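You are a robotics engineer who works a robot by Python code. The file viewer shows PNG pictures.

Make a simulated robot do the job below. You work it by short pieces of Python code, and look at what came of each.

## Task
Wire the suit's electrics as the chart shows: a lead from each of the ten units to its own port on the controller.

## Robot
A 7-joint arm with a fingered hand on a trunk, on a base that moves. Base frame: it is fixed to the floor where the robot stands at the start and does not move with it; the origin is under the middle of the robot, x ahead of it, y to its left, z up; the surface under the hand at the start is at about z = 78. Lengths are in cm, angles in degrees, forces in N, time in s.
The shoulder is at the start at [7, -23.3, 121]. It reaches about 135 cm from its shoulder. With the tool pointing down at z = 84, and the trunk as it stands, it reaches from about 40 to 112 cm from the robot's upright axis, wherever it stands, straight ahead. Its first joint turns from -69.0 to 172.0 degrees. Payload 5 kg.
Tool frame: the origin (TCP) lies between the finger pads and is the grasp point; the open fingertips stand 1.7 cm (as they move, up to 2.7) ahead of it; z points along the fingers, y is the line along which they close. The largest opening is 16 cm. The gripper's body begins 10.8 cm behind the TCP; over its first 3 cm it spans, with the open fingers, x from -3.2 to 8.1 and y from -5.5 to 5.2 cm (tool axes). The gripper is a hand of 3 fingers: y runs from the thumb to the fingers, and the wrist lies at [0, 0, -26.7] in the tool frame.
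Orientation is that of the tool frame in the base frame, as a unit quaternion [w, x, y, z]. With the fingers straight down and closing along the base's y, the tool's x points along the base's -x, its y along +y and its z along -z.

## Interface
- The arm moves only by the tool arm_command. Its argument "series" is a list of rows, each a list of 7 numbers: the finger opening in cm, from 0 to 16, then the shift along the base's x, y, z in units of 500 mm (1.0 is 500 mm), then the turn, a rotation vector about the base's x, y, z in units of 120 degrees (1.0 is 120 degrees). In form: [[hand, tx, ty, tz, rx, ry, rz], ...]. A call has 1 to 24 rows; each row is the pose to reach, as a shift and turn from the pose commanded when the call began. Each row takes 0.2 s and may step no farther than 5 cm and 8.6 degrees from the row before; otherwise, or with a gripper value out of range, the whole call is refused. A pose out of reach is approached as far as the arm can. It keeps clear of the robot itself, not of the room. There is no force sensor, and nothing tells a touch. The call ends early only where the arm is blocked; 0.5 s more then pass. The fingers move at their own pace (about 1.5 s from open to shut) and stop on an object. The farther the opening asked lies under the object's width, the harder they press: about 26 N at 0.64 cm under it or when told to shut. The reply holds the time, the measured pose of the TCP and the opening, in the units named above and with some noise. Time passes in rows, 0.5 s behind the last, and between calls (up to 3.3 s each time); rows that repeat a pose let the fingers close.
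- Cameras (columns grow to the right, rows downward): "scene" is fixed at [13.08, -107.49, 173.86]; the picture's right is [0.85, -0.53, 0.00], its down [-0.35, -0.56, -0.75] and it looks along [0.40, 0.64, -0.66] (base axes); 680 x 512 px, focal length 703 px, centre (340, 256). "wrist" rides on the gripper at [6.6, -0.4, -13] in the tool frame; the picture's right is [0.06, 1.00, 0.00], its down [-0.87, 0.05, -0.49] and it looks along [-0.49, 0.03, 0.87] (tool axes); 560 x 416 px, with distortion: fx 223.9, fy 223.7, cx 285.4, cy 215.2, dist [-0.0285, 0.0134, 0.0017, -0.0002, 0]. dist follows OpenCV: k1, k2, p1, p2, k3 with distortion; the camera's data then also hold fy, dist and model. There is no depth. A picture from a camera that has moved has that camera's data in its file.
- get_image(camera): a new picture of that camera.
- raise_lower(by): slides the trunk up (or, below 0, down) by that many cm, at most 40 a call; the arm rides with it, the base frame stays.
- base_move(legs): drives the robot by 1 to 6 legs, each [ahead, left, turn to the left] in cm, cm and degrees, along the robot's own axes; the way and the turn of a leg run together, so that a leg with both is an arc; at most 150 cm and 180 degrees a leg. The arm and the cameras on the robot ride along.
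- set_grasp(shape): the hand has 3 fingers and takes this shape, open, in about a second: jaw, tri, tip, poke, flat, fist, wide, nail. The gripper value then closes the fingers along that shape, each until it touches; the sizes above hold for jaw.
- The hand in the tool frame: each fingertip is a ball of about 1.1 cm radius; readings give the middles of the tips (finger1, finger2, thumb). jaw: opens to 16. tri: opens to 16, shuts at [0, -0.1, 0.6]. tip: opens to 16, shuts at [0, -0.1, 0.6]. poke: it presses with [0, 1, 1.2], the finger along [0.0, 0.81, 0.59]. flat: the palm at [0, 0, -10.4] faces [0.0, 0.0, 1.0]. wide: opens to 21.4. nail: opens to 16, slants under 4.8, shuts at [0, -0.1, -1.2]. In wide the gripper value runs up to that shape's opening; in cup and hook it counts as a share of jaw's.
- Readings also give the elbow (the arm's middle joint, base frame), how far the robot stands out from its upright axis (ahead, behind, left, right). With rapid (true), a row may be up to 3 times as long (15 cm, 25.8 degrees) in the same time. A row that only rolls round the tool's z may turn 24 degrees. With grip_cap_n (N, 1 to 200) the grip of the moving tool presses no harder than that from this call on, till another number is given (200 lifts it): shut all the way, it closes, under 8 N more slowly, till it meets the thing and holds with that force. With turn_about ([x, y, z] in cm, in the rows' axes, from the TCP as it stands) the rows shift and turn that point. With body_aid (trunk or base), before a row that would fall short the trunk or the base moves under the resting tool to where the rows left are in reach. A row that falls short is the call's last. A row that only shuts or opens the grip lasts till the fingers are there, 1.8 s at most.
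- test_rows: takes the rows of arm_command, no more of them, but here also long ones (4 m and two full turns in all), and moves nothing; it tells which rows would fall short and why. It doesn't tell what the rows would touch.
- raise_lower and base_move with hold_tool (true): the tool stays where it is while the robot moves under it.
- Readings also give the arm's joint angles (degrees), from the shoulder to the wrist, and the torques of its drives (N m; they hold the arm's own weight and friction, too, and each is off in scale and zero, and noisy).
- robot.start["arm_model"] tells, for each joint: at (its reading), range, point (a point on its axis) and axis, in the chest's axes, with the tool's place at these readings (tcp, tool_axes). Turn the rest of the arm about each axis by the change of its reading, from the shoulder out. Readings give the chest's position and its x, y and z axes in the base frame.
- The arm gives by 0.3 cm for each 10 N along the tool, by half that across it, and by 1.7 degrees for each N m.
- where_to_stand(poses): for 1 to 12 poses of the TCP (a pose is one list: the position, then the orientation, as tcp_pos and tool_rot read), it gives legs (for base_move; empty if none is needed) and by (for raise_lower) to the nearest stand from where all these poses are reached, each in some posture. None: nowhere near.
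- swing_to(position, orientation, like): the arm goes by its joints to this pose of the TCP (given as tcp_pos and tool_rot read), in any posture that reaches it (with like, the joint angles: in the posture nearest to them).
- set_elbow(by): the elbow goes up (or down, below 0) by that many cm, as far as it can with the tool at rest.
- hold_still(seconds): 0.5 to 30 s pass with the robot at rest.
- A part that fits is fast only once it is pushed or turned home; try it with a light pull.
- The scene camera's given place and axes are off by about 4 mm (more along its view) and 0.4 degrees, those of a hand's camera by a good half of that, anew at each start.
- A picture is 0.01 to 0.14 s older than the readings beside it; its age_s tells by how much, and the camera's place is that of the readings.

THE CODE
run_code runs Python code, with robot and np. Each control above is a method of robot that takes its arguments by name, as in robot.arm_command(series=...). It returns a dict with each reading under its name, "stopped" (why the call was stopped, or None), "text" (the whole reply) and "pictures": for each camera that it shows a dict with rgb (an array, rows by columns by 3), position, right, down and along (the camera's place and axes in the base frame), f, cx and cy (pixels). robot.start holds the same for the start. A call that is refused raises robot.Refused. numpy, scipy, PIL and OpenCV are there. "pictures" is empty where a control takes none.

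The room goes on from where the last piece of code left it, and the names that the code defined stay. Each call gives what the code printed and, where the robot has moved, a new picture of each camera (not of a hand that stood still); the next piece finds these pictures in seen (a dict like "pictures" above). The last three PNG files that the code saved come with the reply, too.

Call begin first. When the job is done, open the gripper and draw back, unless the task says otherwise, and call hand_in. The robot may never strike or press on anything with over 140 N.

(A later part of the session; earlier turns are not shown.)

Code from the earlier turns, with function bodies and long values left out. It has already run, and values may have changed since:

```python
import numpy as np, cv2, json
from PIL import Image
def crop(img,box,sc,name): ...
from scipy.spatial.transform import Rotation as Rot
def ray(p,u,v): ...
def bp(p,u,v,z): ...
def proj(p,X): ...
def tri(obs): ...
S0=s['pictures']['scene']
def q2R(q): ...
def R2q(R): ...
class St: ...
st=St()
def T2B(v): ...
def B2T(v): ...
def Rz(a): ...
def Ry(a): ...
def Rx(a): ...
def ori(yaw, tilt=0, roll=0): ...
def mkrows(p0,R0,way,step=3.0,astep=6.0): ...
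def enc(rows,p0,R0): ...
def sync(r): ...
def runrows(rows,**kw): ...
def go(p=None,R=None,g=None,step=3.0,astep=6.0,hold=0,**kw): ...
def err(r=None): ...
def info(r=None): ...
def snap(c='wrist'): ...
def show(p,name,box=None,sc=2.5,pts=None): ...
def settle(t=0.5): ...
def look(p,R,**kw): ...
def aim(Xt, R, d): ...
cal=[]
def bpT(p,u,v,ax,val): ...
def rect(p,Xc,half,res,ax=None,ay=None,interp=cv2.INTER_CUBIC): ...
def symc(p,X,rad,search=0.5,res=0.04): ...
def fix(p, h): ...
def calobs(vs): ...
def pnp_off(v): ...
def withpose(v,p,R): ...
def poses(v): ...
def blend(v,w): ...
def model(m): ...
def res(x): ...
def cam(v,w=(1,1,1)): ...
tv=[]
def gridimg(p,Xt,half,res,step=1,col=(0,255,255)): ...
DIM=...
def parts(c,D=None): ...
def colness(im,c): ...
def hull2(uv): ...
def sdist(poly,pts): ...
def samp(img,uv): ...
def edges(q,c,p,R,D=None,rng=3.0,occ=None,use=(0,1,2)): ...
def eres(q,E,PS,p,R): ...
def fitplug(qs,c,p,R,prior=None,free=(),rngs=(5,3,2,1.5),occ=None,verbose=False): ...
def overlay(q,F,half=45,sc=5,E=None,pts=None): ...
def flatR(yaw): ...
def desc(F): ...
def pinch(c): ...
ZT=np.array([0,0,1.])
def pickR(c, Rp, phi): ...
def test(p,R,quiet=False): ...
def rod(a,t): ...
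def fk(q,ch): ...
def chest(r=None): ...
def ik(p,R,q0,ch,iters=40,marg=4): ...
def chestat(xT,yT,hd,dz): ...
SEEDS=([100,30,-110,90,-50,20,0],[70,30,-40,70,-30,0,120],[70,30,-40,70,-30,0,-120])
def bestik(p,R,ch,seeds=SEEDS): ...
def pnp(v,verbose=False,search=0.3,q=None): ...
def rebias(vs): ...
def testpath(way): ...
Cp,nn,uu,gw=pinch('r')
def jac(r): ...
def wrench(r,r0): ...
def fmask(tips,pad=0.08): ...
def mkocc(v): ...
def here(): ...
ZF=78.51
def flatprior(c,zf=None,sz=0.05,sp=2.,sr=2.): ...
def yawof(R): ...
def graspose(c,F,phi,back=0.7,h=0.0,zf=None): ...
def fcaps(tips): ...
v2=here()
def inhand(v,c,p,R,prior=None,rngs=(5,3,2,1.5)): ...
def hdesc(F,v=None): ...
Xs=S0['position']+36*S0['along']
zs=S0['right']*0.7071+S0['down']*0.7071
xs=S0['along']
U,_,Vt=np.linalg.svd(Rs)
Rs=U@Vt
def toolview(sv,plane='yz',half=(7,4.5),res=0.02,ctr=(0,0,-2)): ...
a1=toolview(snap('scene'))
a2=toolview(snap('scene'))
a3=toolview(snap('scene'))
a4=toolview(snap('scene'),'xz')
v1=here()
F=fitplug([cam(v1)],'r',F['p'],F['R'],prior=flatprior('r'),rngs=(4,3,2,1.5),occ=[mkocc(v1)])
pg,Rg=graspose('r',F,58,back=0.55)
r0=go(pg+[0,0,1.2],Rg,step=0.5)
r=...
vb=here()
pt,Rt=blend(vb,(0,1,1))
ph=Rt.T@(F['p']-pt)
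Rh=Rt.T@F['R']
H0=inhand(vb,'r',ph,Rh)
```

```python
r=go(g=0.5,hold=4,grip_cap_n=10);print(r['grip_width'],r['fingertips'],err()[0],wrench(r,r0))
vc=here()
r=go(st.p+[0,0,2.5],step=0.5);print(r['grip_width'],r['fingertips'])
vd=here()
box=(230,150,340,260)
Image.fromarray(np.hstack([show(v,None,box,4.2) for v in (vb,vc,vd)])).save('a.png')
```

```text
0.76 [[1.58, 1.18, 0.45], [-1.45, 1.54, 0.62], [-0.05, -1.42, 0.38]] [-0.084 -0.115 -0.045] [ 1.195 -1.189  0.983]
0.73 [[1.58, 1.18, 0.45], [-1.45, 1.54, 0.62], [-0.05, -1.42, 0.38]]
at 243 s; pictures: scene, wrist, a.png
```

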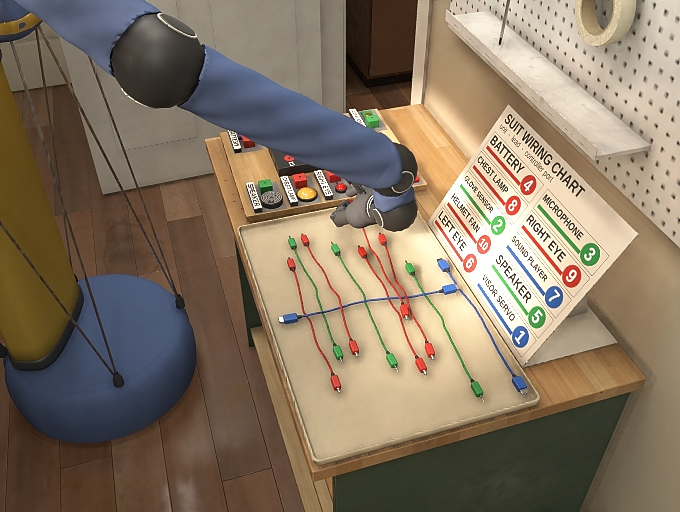

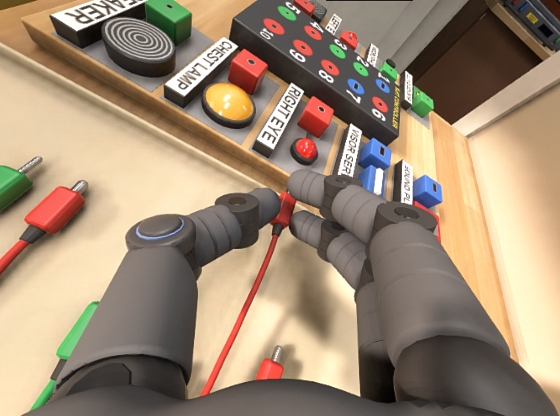

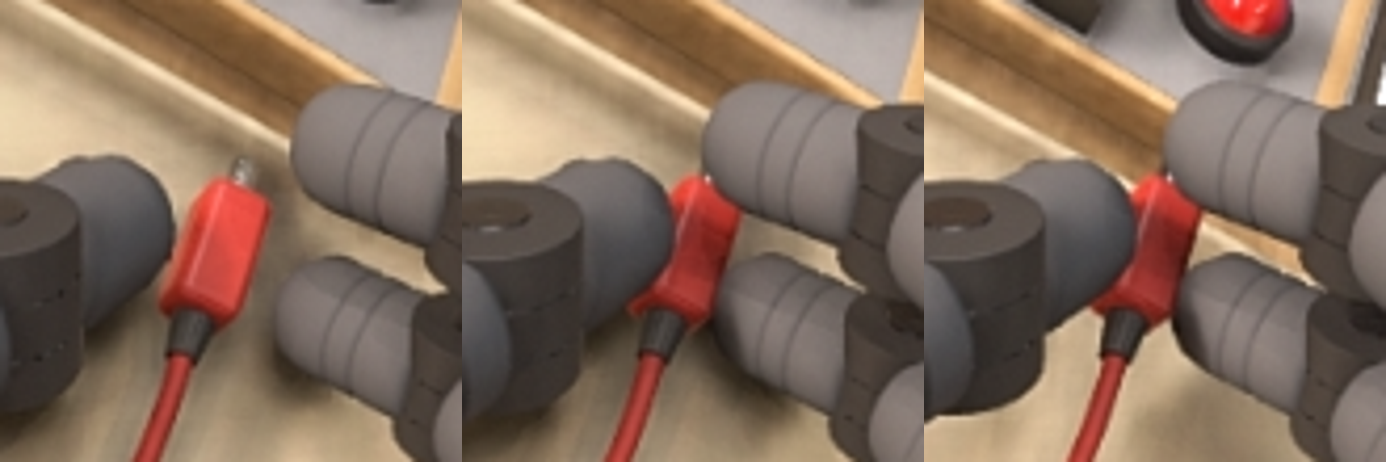

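```python
HP,HR=ph.copy(),Rh.copy()
def gop(Xt,R=None,ref=None,**kw):
    R=st.R if R is None else R;ref=Cp if ref is None else ref
    return go(T2B(Xt)-R@ref,R,**kw)
ims=[]
for X in ([78.5,10,88],[78.7,0,100],[78.8,-8,107],[78.8,-11,115]):
    r=gop(X,step=2);print(r['grip_width']);ims.append(show(snap('scene'),None,(280,60,500,380),1.7))
Image.fromarray(np.hstack(ims)).save('a.png')
```

```text
0.58
0.63
0.63
0.46
at 251 s; pictures: scene, wrist, a.png
```

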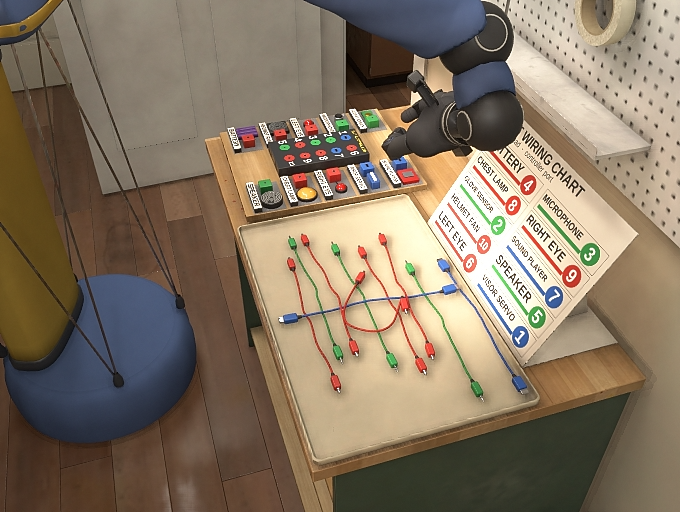

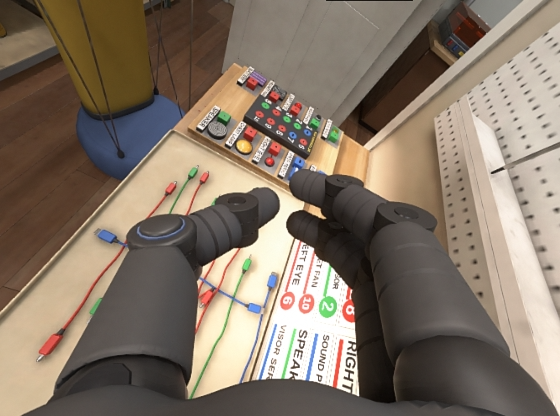

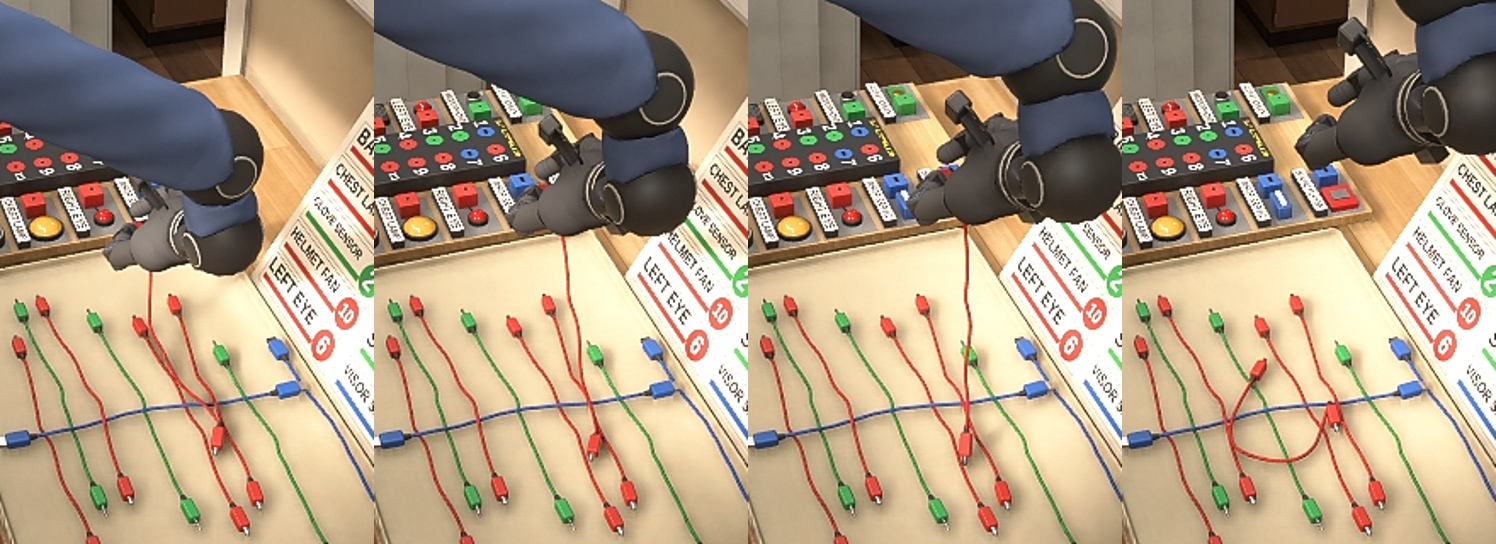

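```python
go(T2B([72,-5,104]),ori(-40,-20),g=16,grip_cap_n=200)
def survey(Xt,yaw=-40,d=36,tilt=-25):
    R=ori(yaw,tilt);return look(aim(Xt,R,d),R,g=16)
v=survey([74,-8,79],-90,36);info()
Image.fromarray(gridimg(cam(v),[74,-8,79.0],(21,30),0.05,5)).save('a.png')
```

```text
t 255.6 T [ 73.206  -5.818 100.18 ] err [-0.132 -0.047 -0.089] [0.154 0.122 0.256] w 15.93 J [93.8, 51.4, -117.3, 81.9, -60.4, 29.7, 103.8] elb [26.76, -26.43, 151.12]
at 256 s; pictures: scene, wrist, a.png
```

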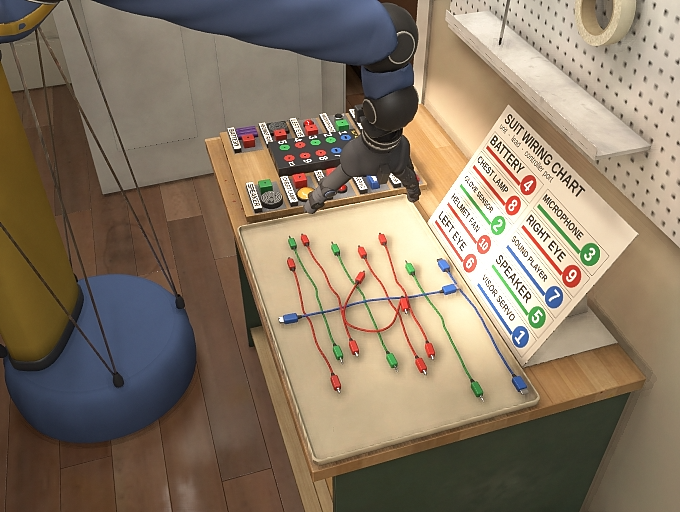

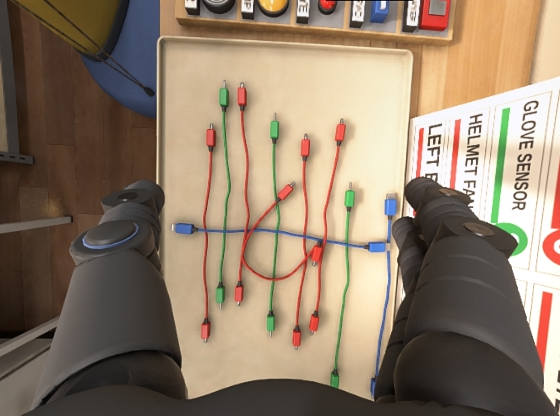

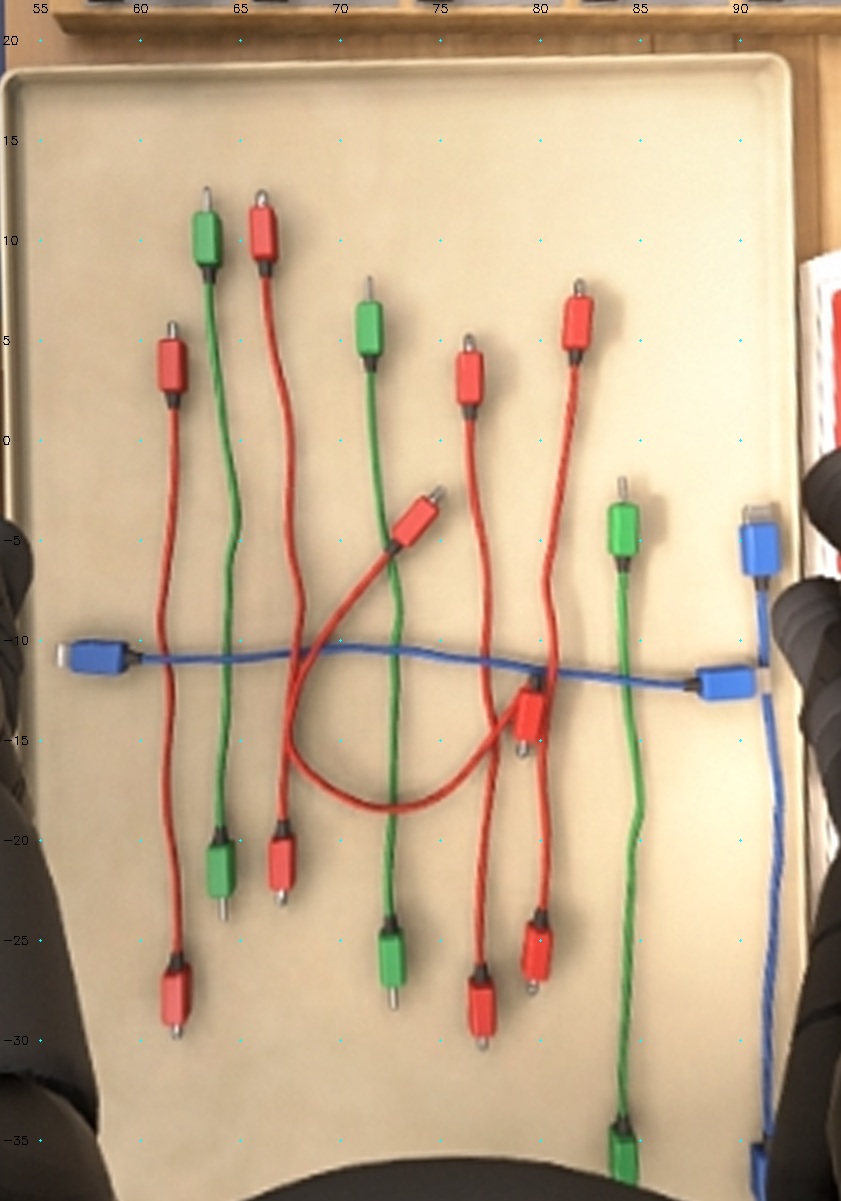

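```python
def pinch2(c,give=0.12):
    d=DIM[c]['w']+2.18-give;dy=np.sqrt(d*d-2.25)
    n=np.array([1.5,dy,0])/d;w=np.array([dy,-1.5,0])/d
    return np.array([0.75,-0.08,0.55]),n,w,dy-2.18
def handplug(c,th):
    C,n,w,g=pinch2(c);t=np.radians(th);a=np.cos(t)*w+np.sin(t)*ZT;up=np.sin(t)*w-np.cos(t)*ZT
    return np.c_[np.cross(up,a),up,a]
def grasp2(c,F,th=0,back=0.4,zf=None,C=None):
    Rp=flatR(yawof(F['R']));R=Rp@handplug(c,th).T;X=F['p']-back*Rp[:,2];X[2]=(ZF if zf is None else zf)+1.1
    return X-R@(pinch2(c)[0] if C is None else C),R
def locate(c,F,vs,rngs=(6,3,2,1.5),zf=None,**kw):
    F=fitplug([cam(v) for v in vs],c,F['p'],F['R'],prior=flatprior(c,zf,**kw),rngs=rngs,occ=[mkocc(v) for v in vs]);print(desc(F));return F
def descend(pg,hs=(0.8,0.6,0.45,0.3,0.15,0.0,-0.15),emax=0.15,fmax=6,verbose=True):
    r0=go(pg+[0,0,hs[0]+0.4],step=0.6)
    for h in hs:
        r=go(pg+[0,0,h]);f=wrench(r,r0)
        if verbose: print('  h',h,'ez %.2f'%err()[0][2],'Fz %.1f'%f[2],r['fingertips'])
        if f[2]>fmax and err()[0][2]>emax: break
    return h
F={'p':T2B([81.8,5.8,79.16]),'R':flatR(86),'c':'r'}
pg,Rg=grasp2('r',F)
go(pg+[0,0,12],Rg);go(pg+[0,0,3.5],Rg,g=3.5);v1=here();info();F=locate('r',F,[v1])
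pg,Rg=grasp2('r',F)
go(pg+[0,0,2],Rg,g=1.8,hold=2);descend(pg);vb=here()
r=go(g=0.3,hold=4,grip_cap_n=4);print(r['grip_width'],r['fingertips'],err()[0]);L=[vb,here()]
r=go(st.p+[0,0,1.8],step=0.6);L.append(here())
for i in range(3): settle(4);L.append(here())
for v in L: print(v['read']['grip_width'],v['read']['fingertips'])
def strip(L,box=(235,145,335,245),sc=4.2,n=3):
    ims=[show(v,None,box,sc) for v in L];ims+=[ims[0]*0]*(-len(ims)%n)
    Image.fromarray(np.vstack([np.hstack(ims[i:i+n]) for i in range(0,len(ims),n)])).save('a.png')
strip(L)
```

```text
t 260.5 T [81.385  4.668 83.57 ] err [-0.085 -0.025 -0.09 ] [-0.043  0.106  0.107] w 3.48 J [84.5, 33.1, -117.9, 79.8, -58.9, 0.4, 149.4] elb [43.43, -21.03, 142.52]
c [81.706  5.717 79.124] yaw 85.9 pitch 0.0 roll 0.9 n [124] mad 0.07
  h 0.8 ez -0.08 Fz 0.5 [[1.53, 1.9, 0.65], [-1.48, 1.9, 0.57], [0.04, -2.09, 0.41]]
  h 0.6 ez -0.09 Fz -1.4 [[1.53, 1.9, 0.65], [-1.48, 1.9, 0.57], [0.04, -2.09, 0.41]]
  h 0.45 ez 0.05 Fz 0.3 [[1.53, 1.9, 0.65], [-1.48, 1.9, 0.57], [0.04, -2.09, 0.41]]
  h 0.3 ez 0.00 Fz -1.6 [[1.53, 1.9, 0.65], [-1.48, 1.9, 0.57], [0.04, -2.09, 0.41]]
  h 0.15 ez -0.08 Fz 0.6 [[1.53, 1.9, 0.65], [-1.48, 1.9, 0.57], [0.04, -2.09, 0.41]]
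  h 0.0 ez 0.05 Fz 2.6 [[1.53, 1.9, 0.65], [-1.48, 1.9, 0.57], [0.04, -2.09, 0.41]]
  h -0.15 ez 0.24 Fz 6.7 [[1.53, 1.9, 0.65], [-1.48, 1.9, 0.57], [0.04, -2.09, 0.41]]
0.52 [[1.49, 1.46, 0.57], [-1.53, 0.77, 0.51], [0.06, -1.73, 0.49]] [ 0.13  -0.101  0.23 ]
1.88 [[1.53, 1.9, 0.65], [-1.48, 1.9, 0.57], [0.04, -2.09, 0.41]]
0.54 [[1.49, 1.46, 0.57], [-1.53, 0.77, 0.51], [0.01, -1.62, 0.41]]
0.45 [[1.49, 1.46, 0.57], [-1.58, 0.58, 0.6], [0.01, -1.62, 0.41]]
0.45 [[1.49, 1.46, 0.57], [-1.58, 0.58, 0.6], [0.01, -1.62, 0.41]]
0.45 [[1.49, 1.46, 0.57], [-1.58, 0.58, 0.6], [0.01, -1.62, 0.41]]
0.45 [[1.49, 1.46, 0.57], [-1.58, 0.58, 0.6], [0.01, -1.62, 0.41]]
at 284 s; pictures: scene, wrist, a.png
```

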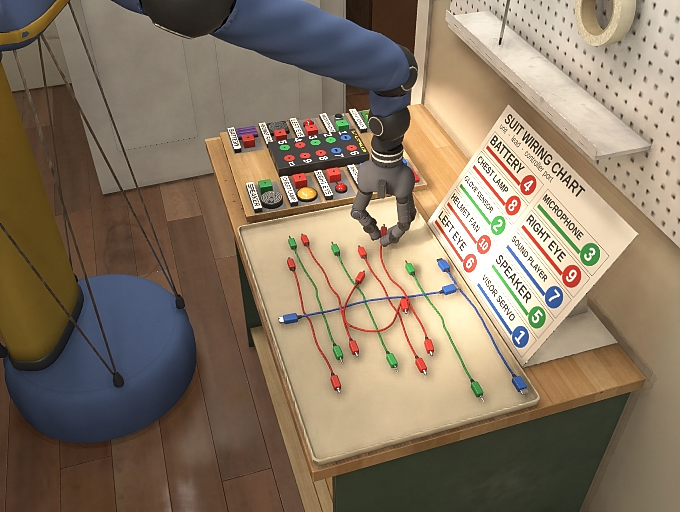

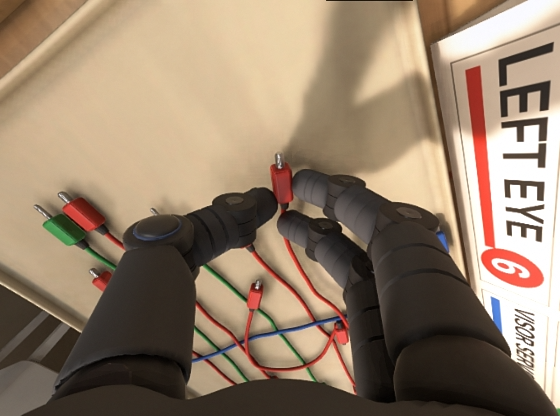

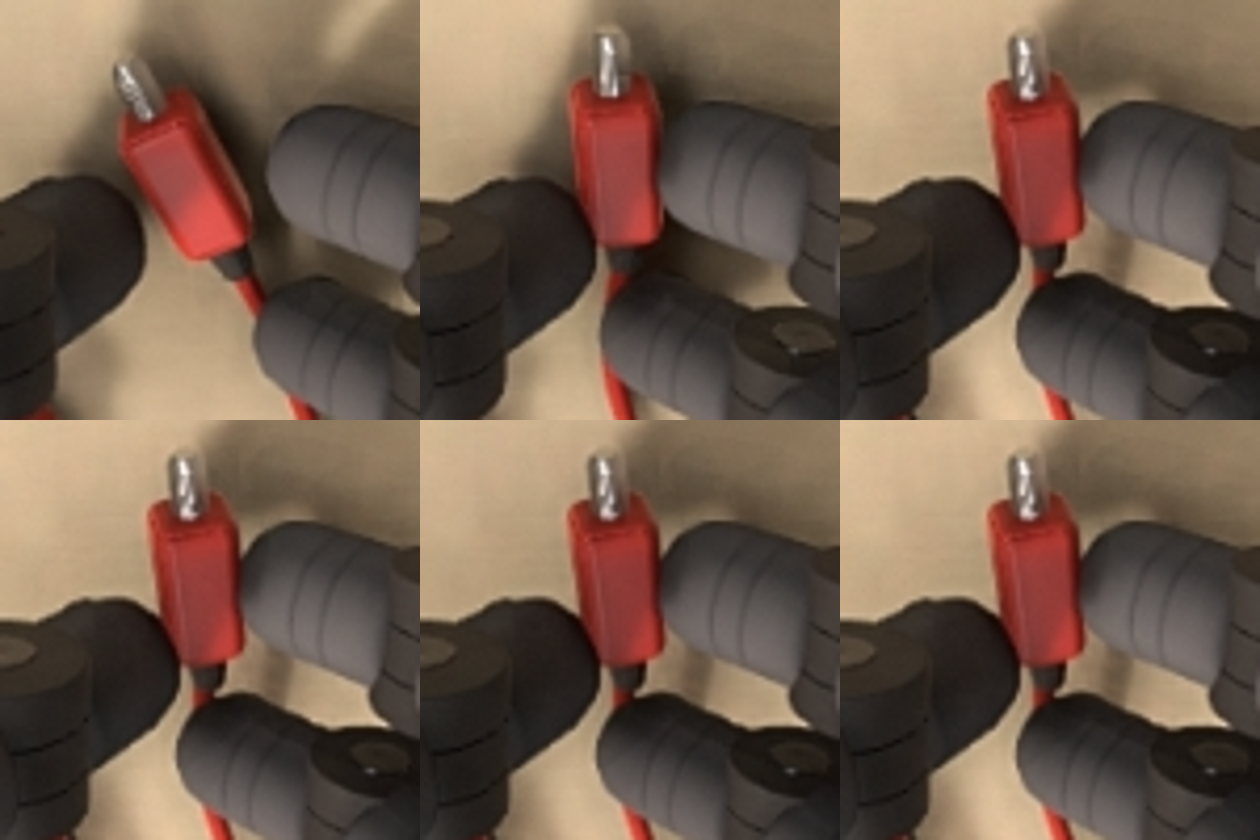

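```python
Fs=fitplug([cam(L[1])],'r',F['p'],flatR(86-20),prior=flatprior('r',sp=4,sr=6),rngs=(6,4,3,2,1.5),occ=[mkocc(L[1])]);print('shut',desc(Fs))
pt,Rt=blend(L[1],(0,1,1));ph=Rt.T@(Fs['p']-pt);Rh=Rt.T@Fs['R']
def hdesc(F,v):
    C,n,w,g=pinch2(F['c']);a=F['R'][:,2];t=np.array(v['read']['fingertips']);l=(t-F['p'])@F['R']
    return 'theta %.1f skew %.1f roll %.1f | A %s T %s B %s | n %s mad %.2f'%(np.degrees(np.arctan2(a[2],a@w)),np.degrees(np.arcsin(a@n)),np.degrees(np.arcsin(F['R'][:,1]@n)),np.round(l[0],2),np.round(l[2],2),np.round(l[1],2),F['n'],F['mad'])
print(hdesc(dict(Fs,p=ph,R=Rh),L[1]))
H=inhand(L[-1],'r',ph,Rh);print(hdesc(H,L[-1]))
Image.fromarray(np.hstack([overlay(cam(L[1]),Fs,45,5,Fs['Es'][0]),overlay(H['q'],H,45,5,H['Es'][0])])).save('a.png')
VV=[tv[1],tv[2],tv[3],cal[1],cal[0],v1,survey_v] if 0 else [tv[1],tv[2],tv[3],cal[1],cal[0]]
Image.fromarray(np.hstack([gridimg(cam(x),[56,18.5,79.5],(3.5,3.5),0.025) for x in VV])).save('b.png')
```

```text
shut c [81.965  5.828 79.143] yaw 67.5 pitch -1.8 roll -1.9 n [95] mad 0.07
theta 1.9 skew 18.7 roll -1.3 | A [-1.71  0.49 -0.07] T [ 1.54  0.73 -1.12] B [-0.62  0.5  -2.97] | n [95] mad 0.07
theta -13.1 skew 17.7 roll 3.3 | A [-1.6   0.59 -0.  ] T [ 1.69  0.54 -0.96] B [-0.21  1.01 -2.85] | n [96] mad 0.09
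at 284 s; pictures: a.png, b.png
```

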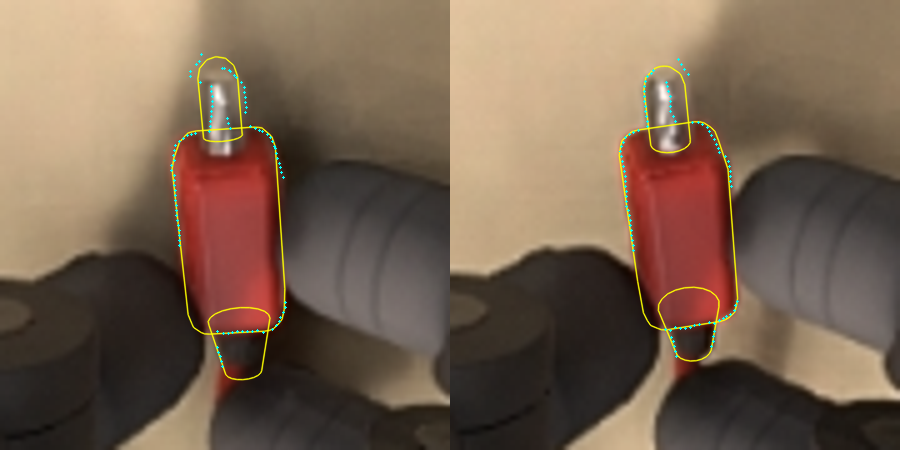

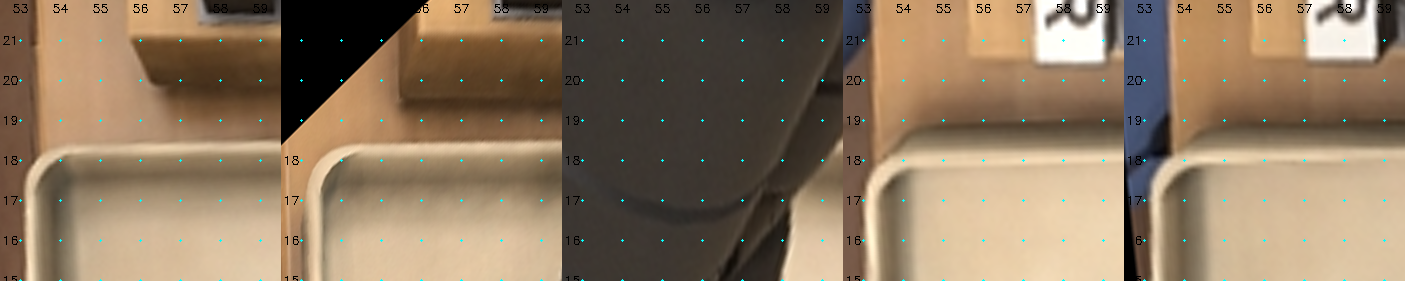

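```python
def plugaxes(head,alpha):
    # plug axes (width, up, pin) for a pin heading 'head' (table yaw) pitched down by alpha
    R=flatR(head);return R@Rx(alpha)
def tiltR(c,head,tau): return plugaxes(head,tau)@handplug(c,0).T
def tipc(F):
    D=DIM[F['c']];return F['p']+F['R'][:,2]*(D['L']/2+D['lp']-D['rp'])
def pivoted(H,dth):
    C,n,w,g=pinch2(H['c']);Q=Rot.from_rotvec(np.cross(w,ZT)*np.radians(dth)).as_matrix()
    return dict(H,p=C+Q@(H['p']-C),R=Q@H['R'])
def thetaof(H):
    C,n,w,g=pinch2(H['c']);a=H['R'][:,2];return np.degrees(np.arctan2(a[2],a@w))
def pivpose(H,X,head,th,tau):
    H2=pivoted(H,th-thetaof(H));R=tiltR(H['c'],head,tau);return X-R@tipc(H2),R
Xw=T2B([83,17.9-0.25,79.3]);th0=thetaof(H);print(th0,tipc(H))
plan=[(th0,50),(0,50),(15,50),(30,45),(45,37),(55,31),(65,25)]
way=[(st.p+[0,0,6],st.R)]+[pivpose(H,Xw+T2B([0,-2,2]),90,*plan[0])]+[pivpose(H,Xw,90,*k) for k in plan]
print(testpath(way))
for p_,R_ in way: 
    b=bestik(p_,R_,chest(),SEEDS+(st.last['joint angles'],));print(B2T(p_),b and (round(b[0]),b[1].round()),'cam',B2T(p_+R_@[8.1,0,-10.8]))
```

```text
-13.059872340689132 [ 3.301 -0.484  0.499]
would fall short: row 2, 3, 4, 5, 6, 7 (row 2: joint 5, 7 at its end (1 is at the shoulder); short by 2.7 cm and 13.0 degrees; another posture of the arm reaches the last pose; with body_aid the robot looks for a place from which the rows are in reach)
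fingertips at the last pose, as now bent (base frame): [[85.6, -5.0, 81.6], [83.1, -6.5, 82.6], [82.4, -4.1, 81.8]]
False
[81.364  4.631 87.81 ] (15, array([  80.,   37., -103.,   80.,  -69.,   -5.,  146.])) cam [85.488 11.603 98.61 ]
[81.959 13.995 84.049] None cam [85.575 26.927 85.439]
[81.959 15.995 82.049] None cam [85.575 28.927 83.439]
[81.959 16.456 82.368] None cam [85.575 29.388 83.757]
[81.959 17.058 82.594] None cam [85.575 29.99  83.984]
[81.959 17.405 82.649] None cam [85.575 30.167 85.16 ]
[81.959 17.583 82.623] None cam [85.575 29.871 86.886]
[81.959 17.665 82.576] None cam [85.575 29.44  88.1  ]
[81.959 17.749 82.508] (4, array([  80.,   15., -116.,   80.,  -79.,  -22.,  168.])) cam [85.575 28.882 89.233]
at 284 s; pictures: scene, wrist
```

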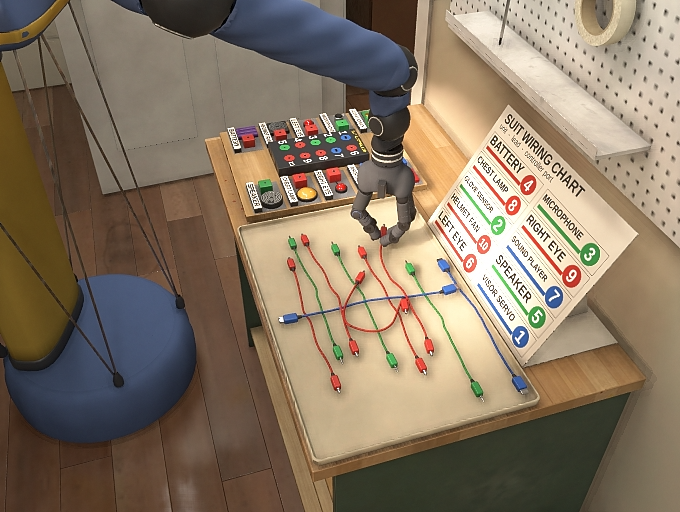

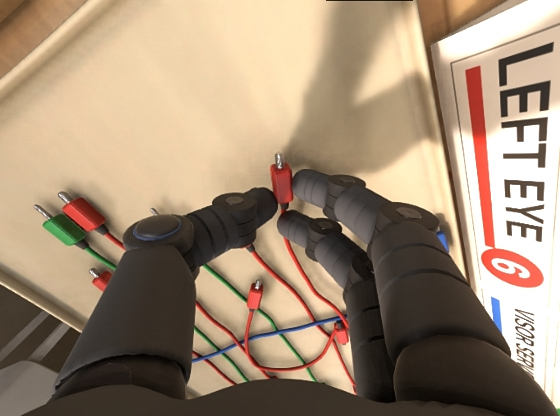

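```python
C2=pinch2('r')[0];Cp=C2
L=[];ims=[]
for X,hd in (([81.5,1,90],90),([80.8,-8,100],100),([80.2,-16,106],110),([80,-20,112],120),([80,-20,117],130)):
    r=gop(X,tiltR('r',hd,10),step=2);v=here();L.append(v);print(v['read']['grip_width'],v['read']['fingertips'])
    H=inhand(v,'r',H['p'],H['R']);print(hdesc(H,v))
    ims.append(show(snap('scene'),None,(300,60,500,400),1.4))
    if H['n'][0]<40: break
strip(L);Image.fromarray(np.hstack(ims)).save('b.png')
```

```text
0.44 [[1.49, 1.46, 0.57], [-1.58, 0.58, 0.6], [0.03, -1.5, 0.36]]
theta -13.1 skew 17.1 roll 5.9 | A [-1.55  0.74  0.04] T [ 1.63  0.6  -0.87] B [-0.12  1.1  -2.8 ] | n [101] mad 0.04
0.43 [[1.49, 1.46, 0.57], [-1.55, 0.56, 0.61], [0.03, -1.5, 0.36]]
theta -28.8 skew 16.3 roll 4.1 | A [-1.68  0.06 -0.62] T [ 1.52 -0.01 -1.44] B [-0.1   1.02 -3.2 ] | n [89] mad 0.02
0.4 [[1.49, 1.46, 0.57], [-1.55, 0.41, 0.49], [0.03, -1.5, 0.36]]
theta -28.8 skew 3.4 roll 7.1 | A [-1.56  0.73 -0.36] T [ 1.74  0.5  -0.44] B [ 0.74  1.61 -2.43] | n [70] mad 0.02
0.41 [[1.49, 1.46, 0.57], [-1.55, 0.41, 0.49], [0.03, -1.5, 0.36]]
theta -32.4 skew 14.4 roll -1.7 | A [-1.85 -0.88 -2.5 ] T [ 1.38 -0.61 -3.2 ] B [-0.12  0.45 -4.87] | n [45] mad 0.15
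0.41 [[1.49, 1.46, 0.57], [-1.55, 0.41, 0.49], [0.03, -1.5, 0.36]]
theta -27.3 skew 6.7 roll 7.8 | A [-1.71 -0.4  -2.14] T [ 1.57 -0.67 -2.41] B [ 0.47  0.42 -4.36] | n [46] mad 0.05
at 296 s; pictures: scene, wrist, a.png, b.png
```

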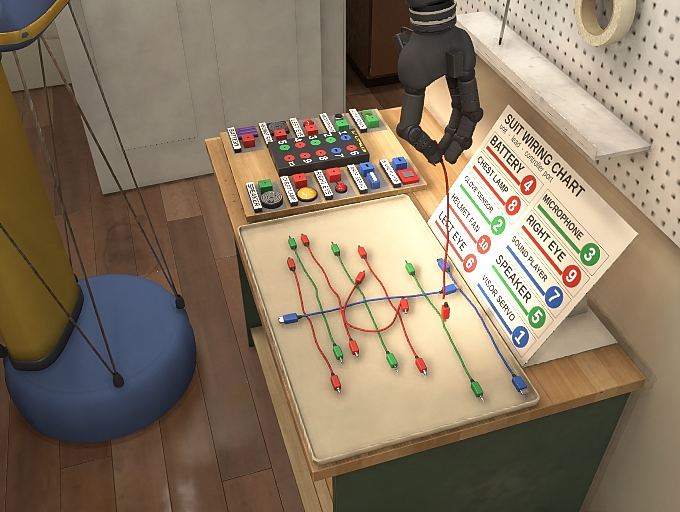

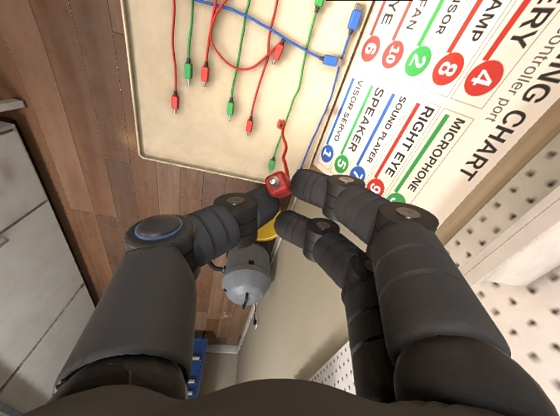

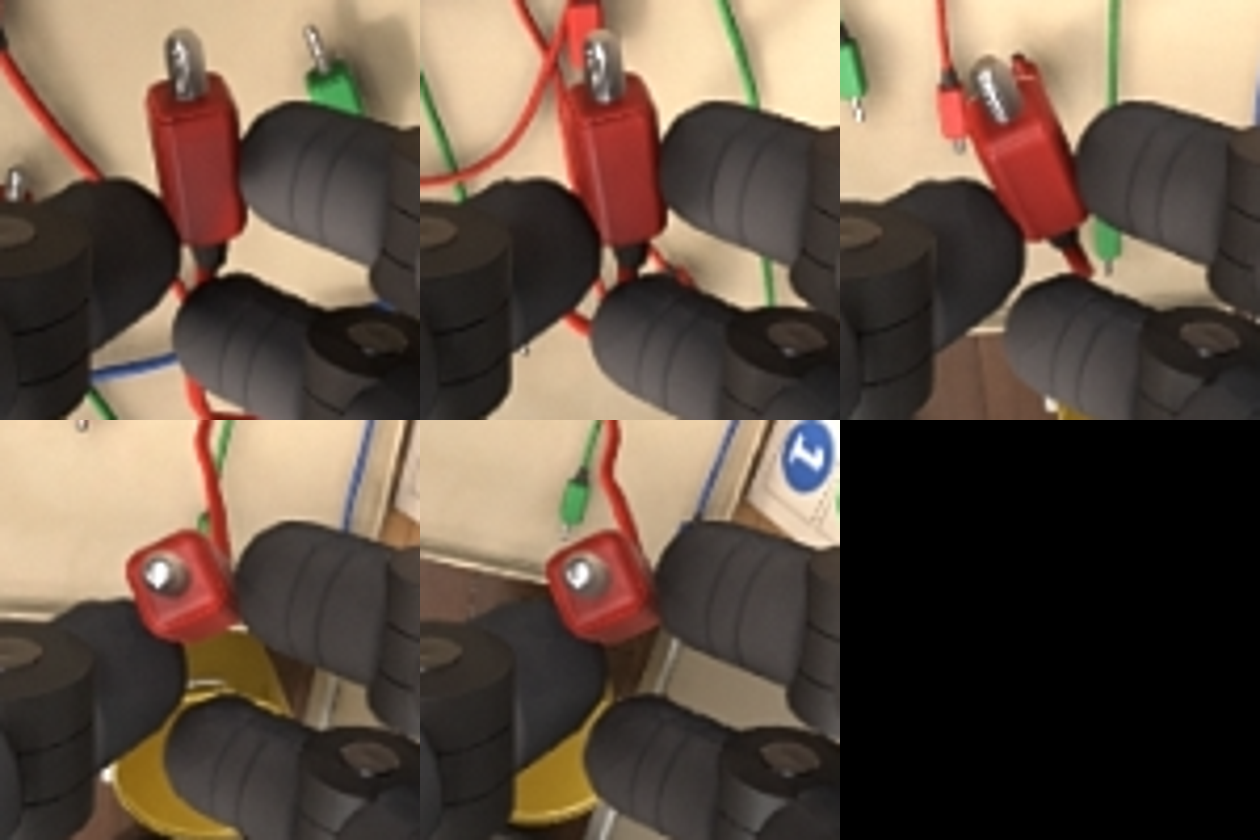

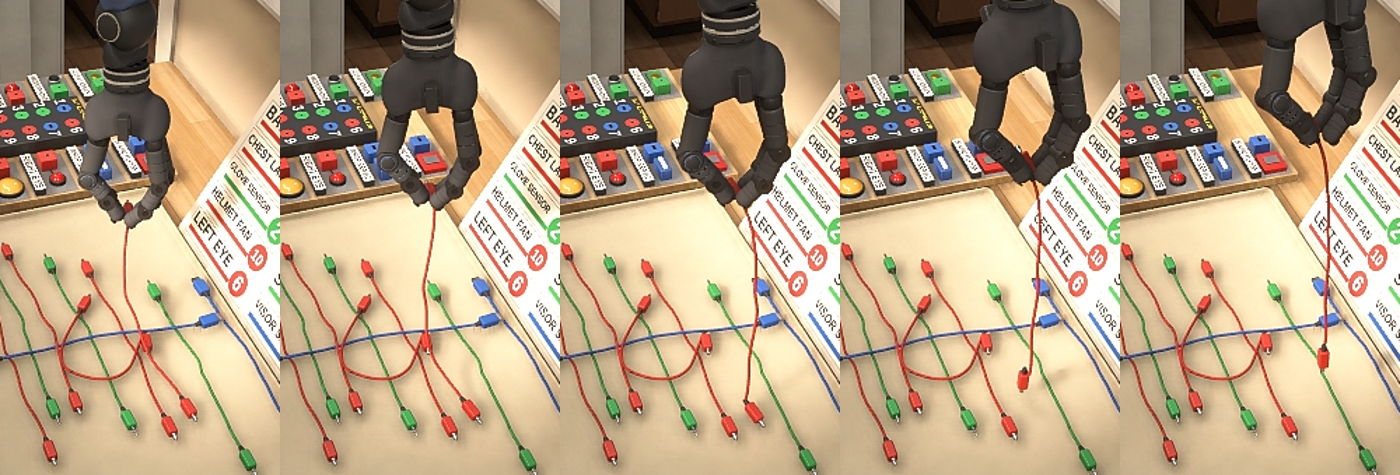

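```python
ims=[]
gop([86,13.5,117],tiltR('r',180,0),step=2,astep=5);settle(1.5);ims.append(show(snap('scene'),None,(200,0,450,300),1.5))
L=[]
for X in ([86,13.5,112],[81,13.5,106],[72,13.5,97],[63,13.5,87],[59.5,13.5,82]):
    gop(X,step=1.5);v=here();L.append(v);print(v['read']['grip_width'],v['read']['fingertips'])
    ims.append(show(snap('scene'),None,(200,0,450,300),1.5))
strip(L);Image.fromarray(np.vstack([np.hstack(ims[:3]),np.hstack(ims[3:])])).save('b.png')
```

```text
0.41 [[1.49, 1.46, 0.57], [-1.55, 0.41, 0.49], [0.03, -1.5, 0.36]]
0.41 [[1.49, 1.46, 0.57], [-1.55, 0.41, 0.49], [0.03, -1.5, 0.36]]
0.41 [[1.49, 1.46, 0.57], [-1.55, 0.41, 0.49], [0.03, -1.5, 0.36]]
0.41 [[1.49, 1.46, 0.57], [-1.55, 0.41, 0.49], [0.03, -1.5, 0.36]]
0.41 [[1.49, 1.46, 0.57], [-1.55, 0.41, 0.49], [0.03, -1.34, 0.44]]
at 317 s; pictures: scene, wrist, a.png, b.png
```

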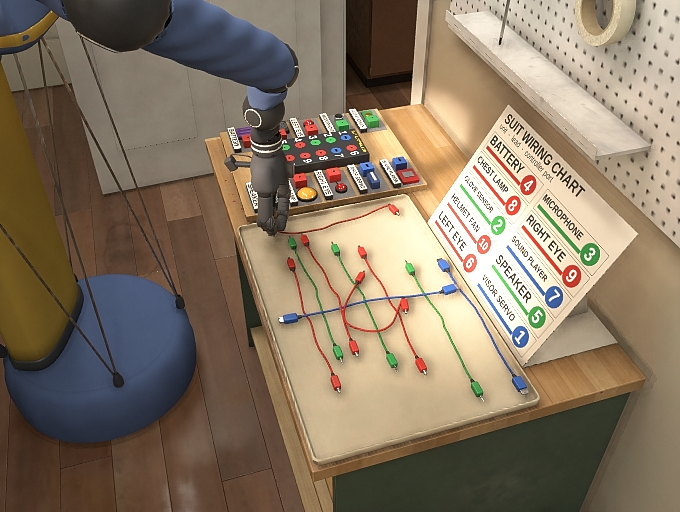

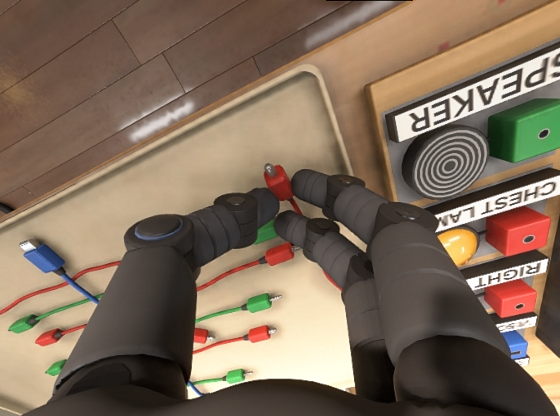

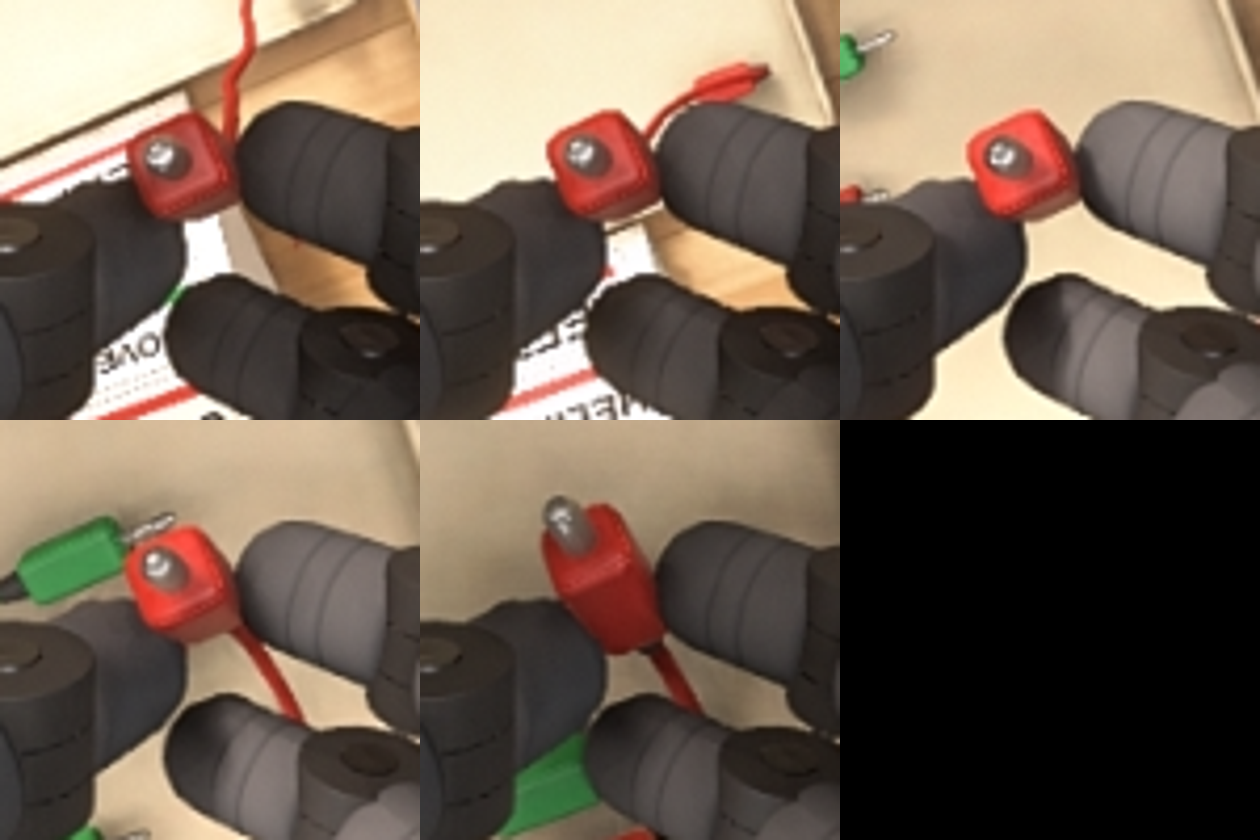

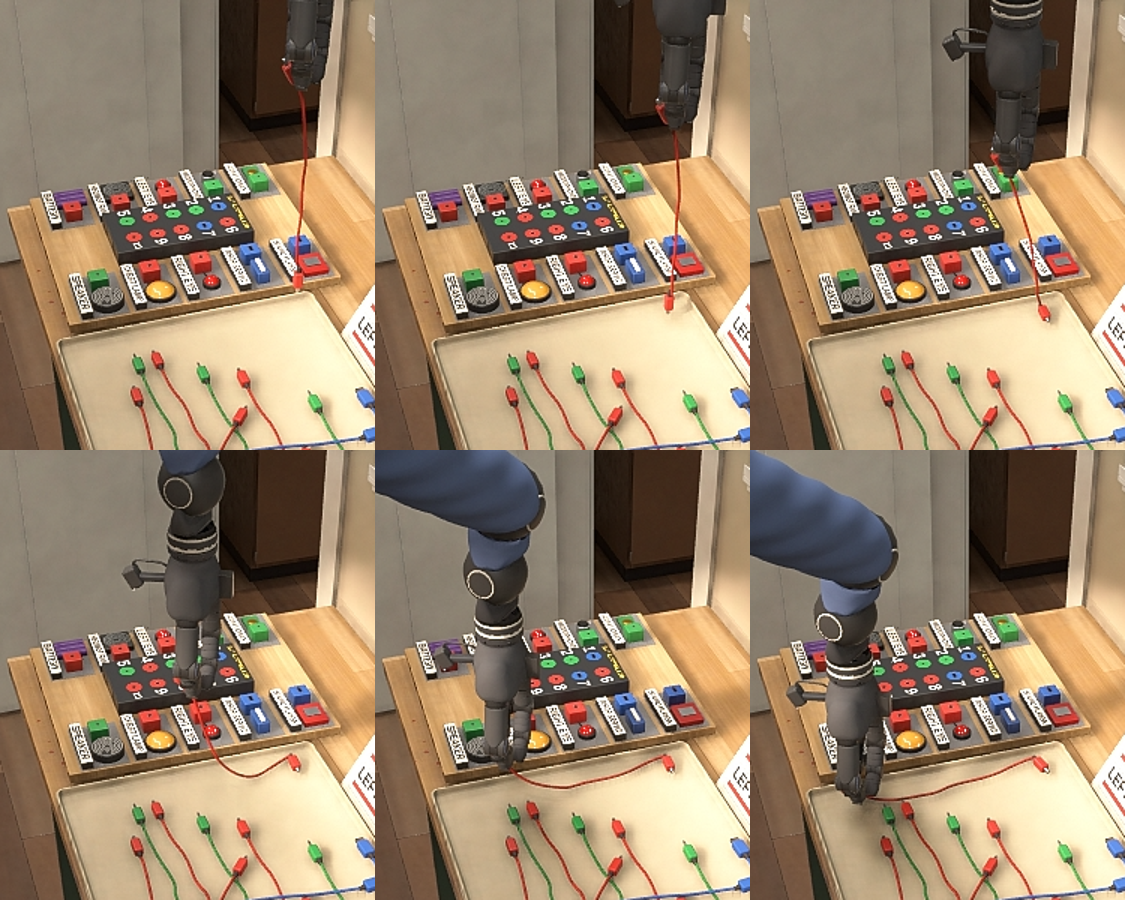

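```python
gop([59.5,13.5,79.75],step=0.6);va=here()
go(g=2.2,hold=3);vb=here();go(st.p+[0,0,5],step=1.5)
for cap in (200,4):
  for g in (1.2,0.9,0.7,0.5,0.3):
    go(g=2,hold=2);r=go(g=g,hold=5,grip_cap_n=cap);print(cap,g,r['grip_width'],r['fingertips'])
go(g=3.5,grip_cap_n=200)
v1=here()
F={'p':T2B([59.1,13.5,79.16]),'R':flatR(180),'c':'r'};F=locate('r',F,[v1],rngs=(10,6,3,2,1.5))
v=survey([74,12,79],-70,27)
strip([va,vb,v1]);Image.fromarray(gridimg(cam(v),[74,11,79.0],(21,9),0.033,2)).save('b.png')
```

```text
200 1.2 1.22 [[1.45, 1.56, 0.53], [-1.47, 1.71, 0.66], [0.03, -1.78, 0.38]]
200 0.9 0.91 [[1.44, 1.52, 0.63], [-1.48, 1.48, 0.57], [-0.03, -1.66, 0.51]]
200 0.7 0.75 [[1.49, 1.28, 0.57], [-1.48, 1.44, 0.62], [-0.01, -1.46, 0.49]]
200 0.5 0.53 [[1.42, 1.25, 0.63], [-1.49, 1.32, 0.64], [-0.02, -1.44, 0.57]]
200 0.3 0.0 [[1.47, 0.33, 0.48], [-1.53, 0.37, 0.37], [-0.02, -0.65, 0.28]]
4 1.2 1.11 [[1.54, 1.73, 0.72], [-1.49, 1.73, 0.77], [-0.02, -1.79, 0.48]]
4 0.9 0.85 [[1.37, 1.53, 0.68], [-1.52, 1.48, 0.51], [0.0, -1.67, 0.45]]
4 0.7 0.73 [[1.45, 1.42, 0.52], [-1.51, 1.41, 0.54], [0.01, -1.7, 0.39]]
4 0.5 0.5 [[1.5, 1.34, 0.56], [-1.52, 1.35, 0.63], [-0.07, -1.47, 0.53]]
4 0.3 0.0 [[1.51, 0.6, 0.58], [-1.46, 0.68, 0.66], [-0.02, -0.64, 0.34]]
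c [59.637 13.729 79.137] yaw -156.1 pitch -0.2 roll 1.5 n [118] mad 0.05
at 357 s; pictures: scene, wrist, a.png, b.png
```

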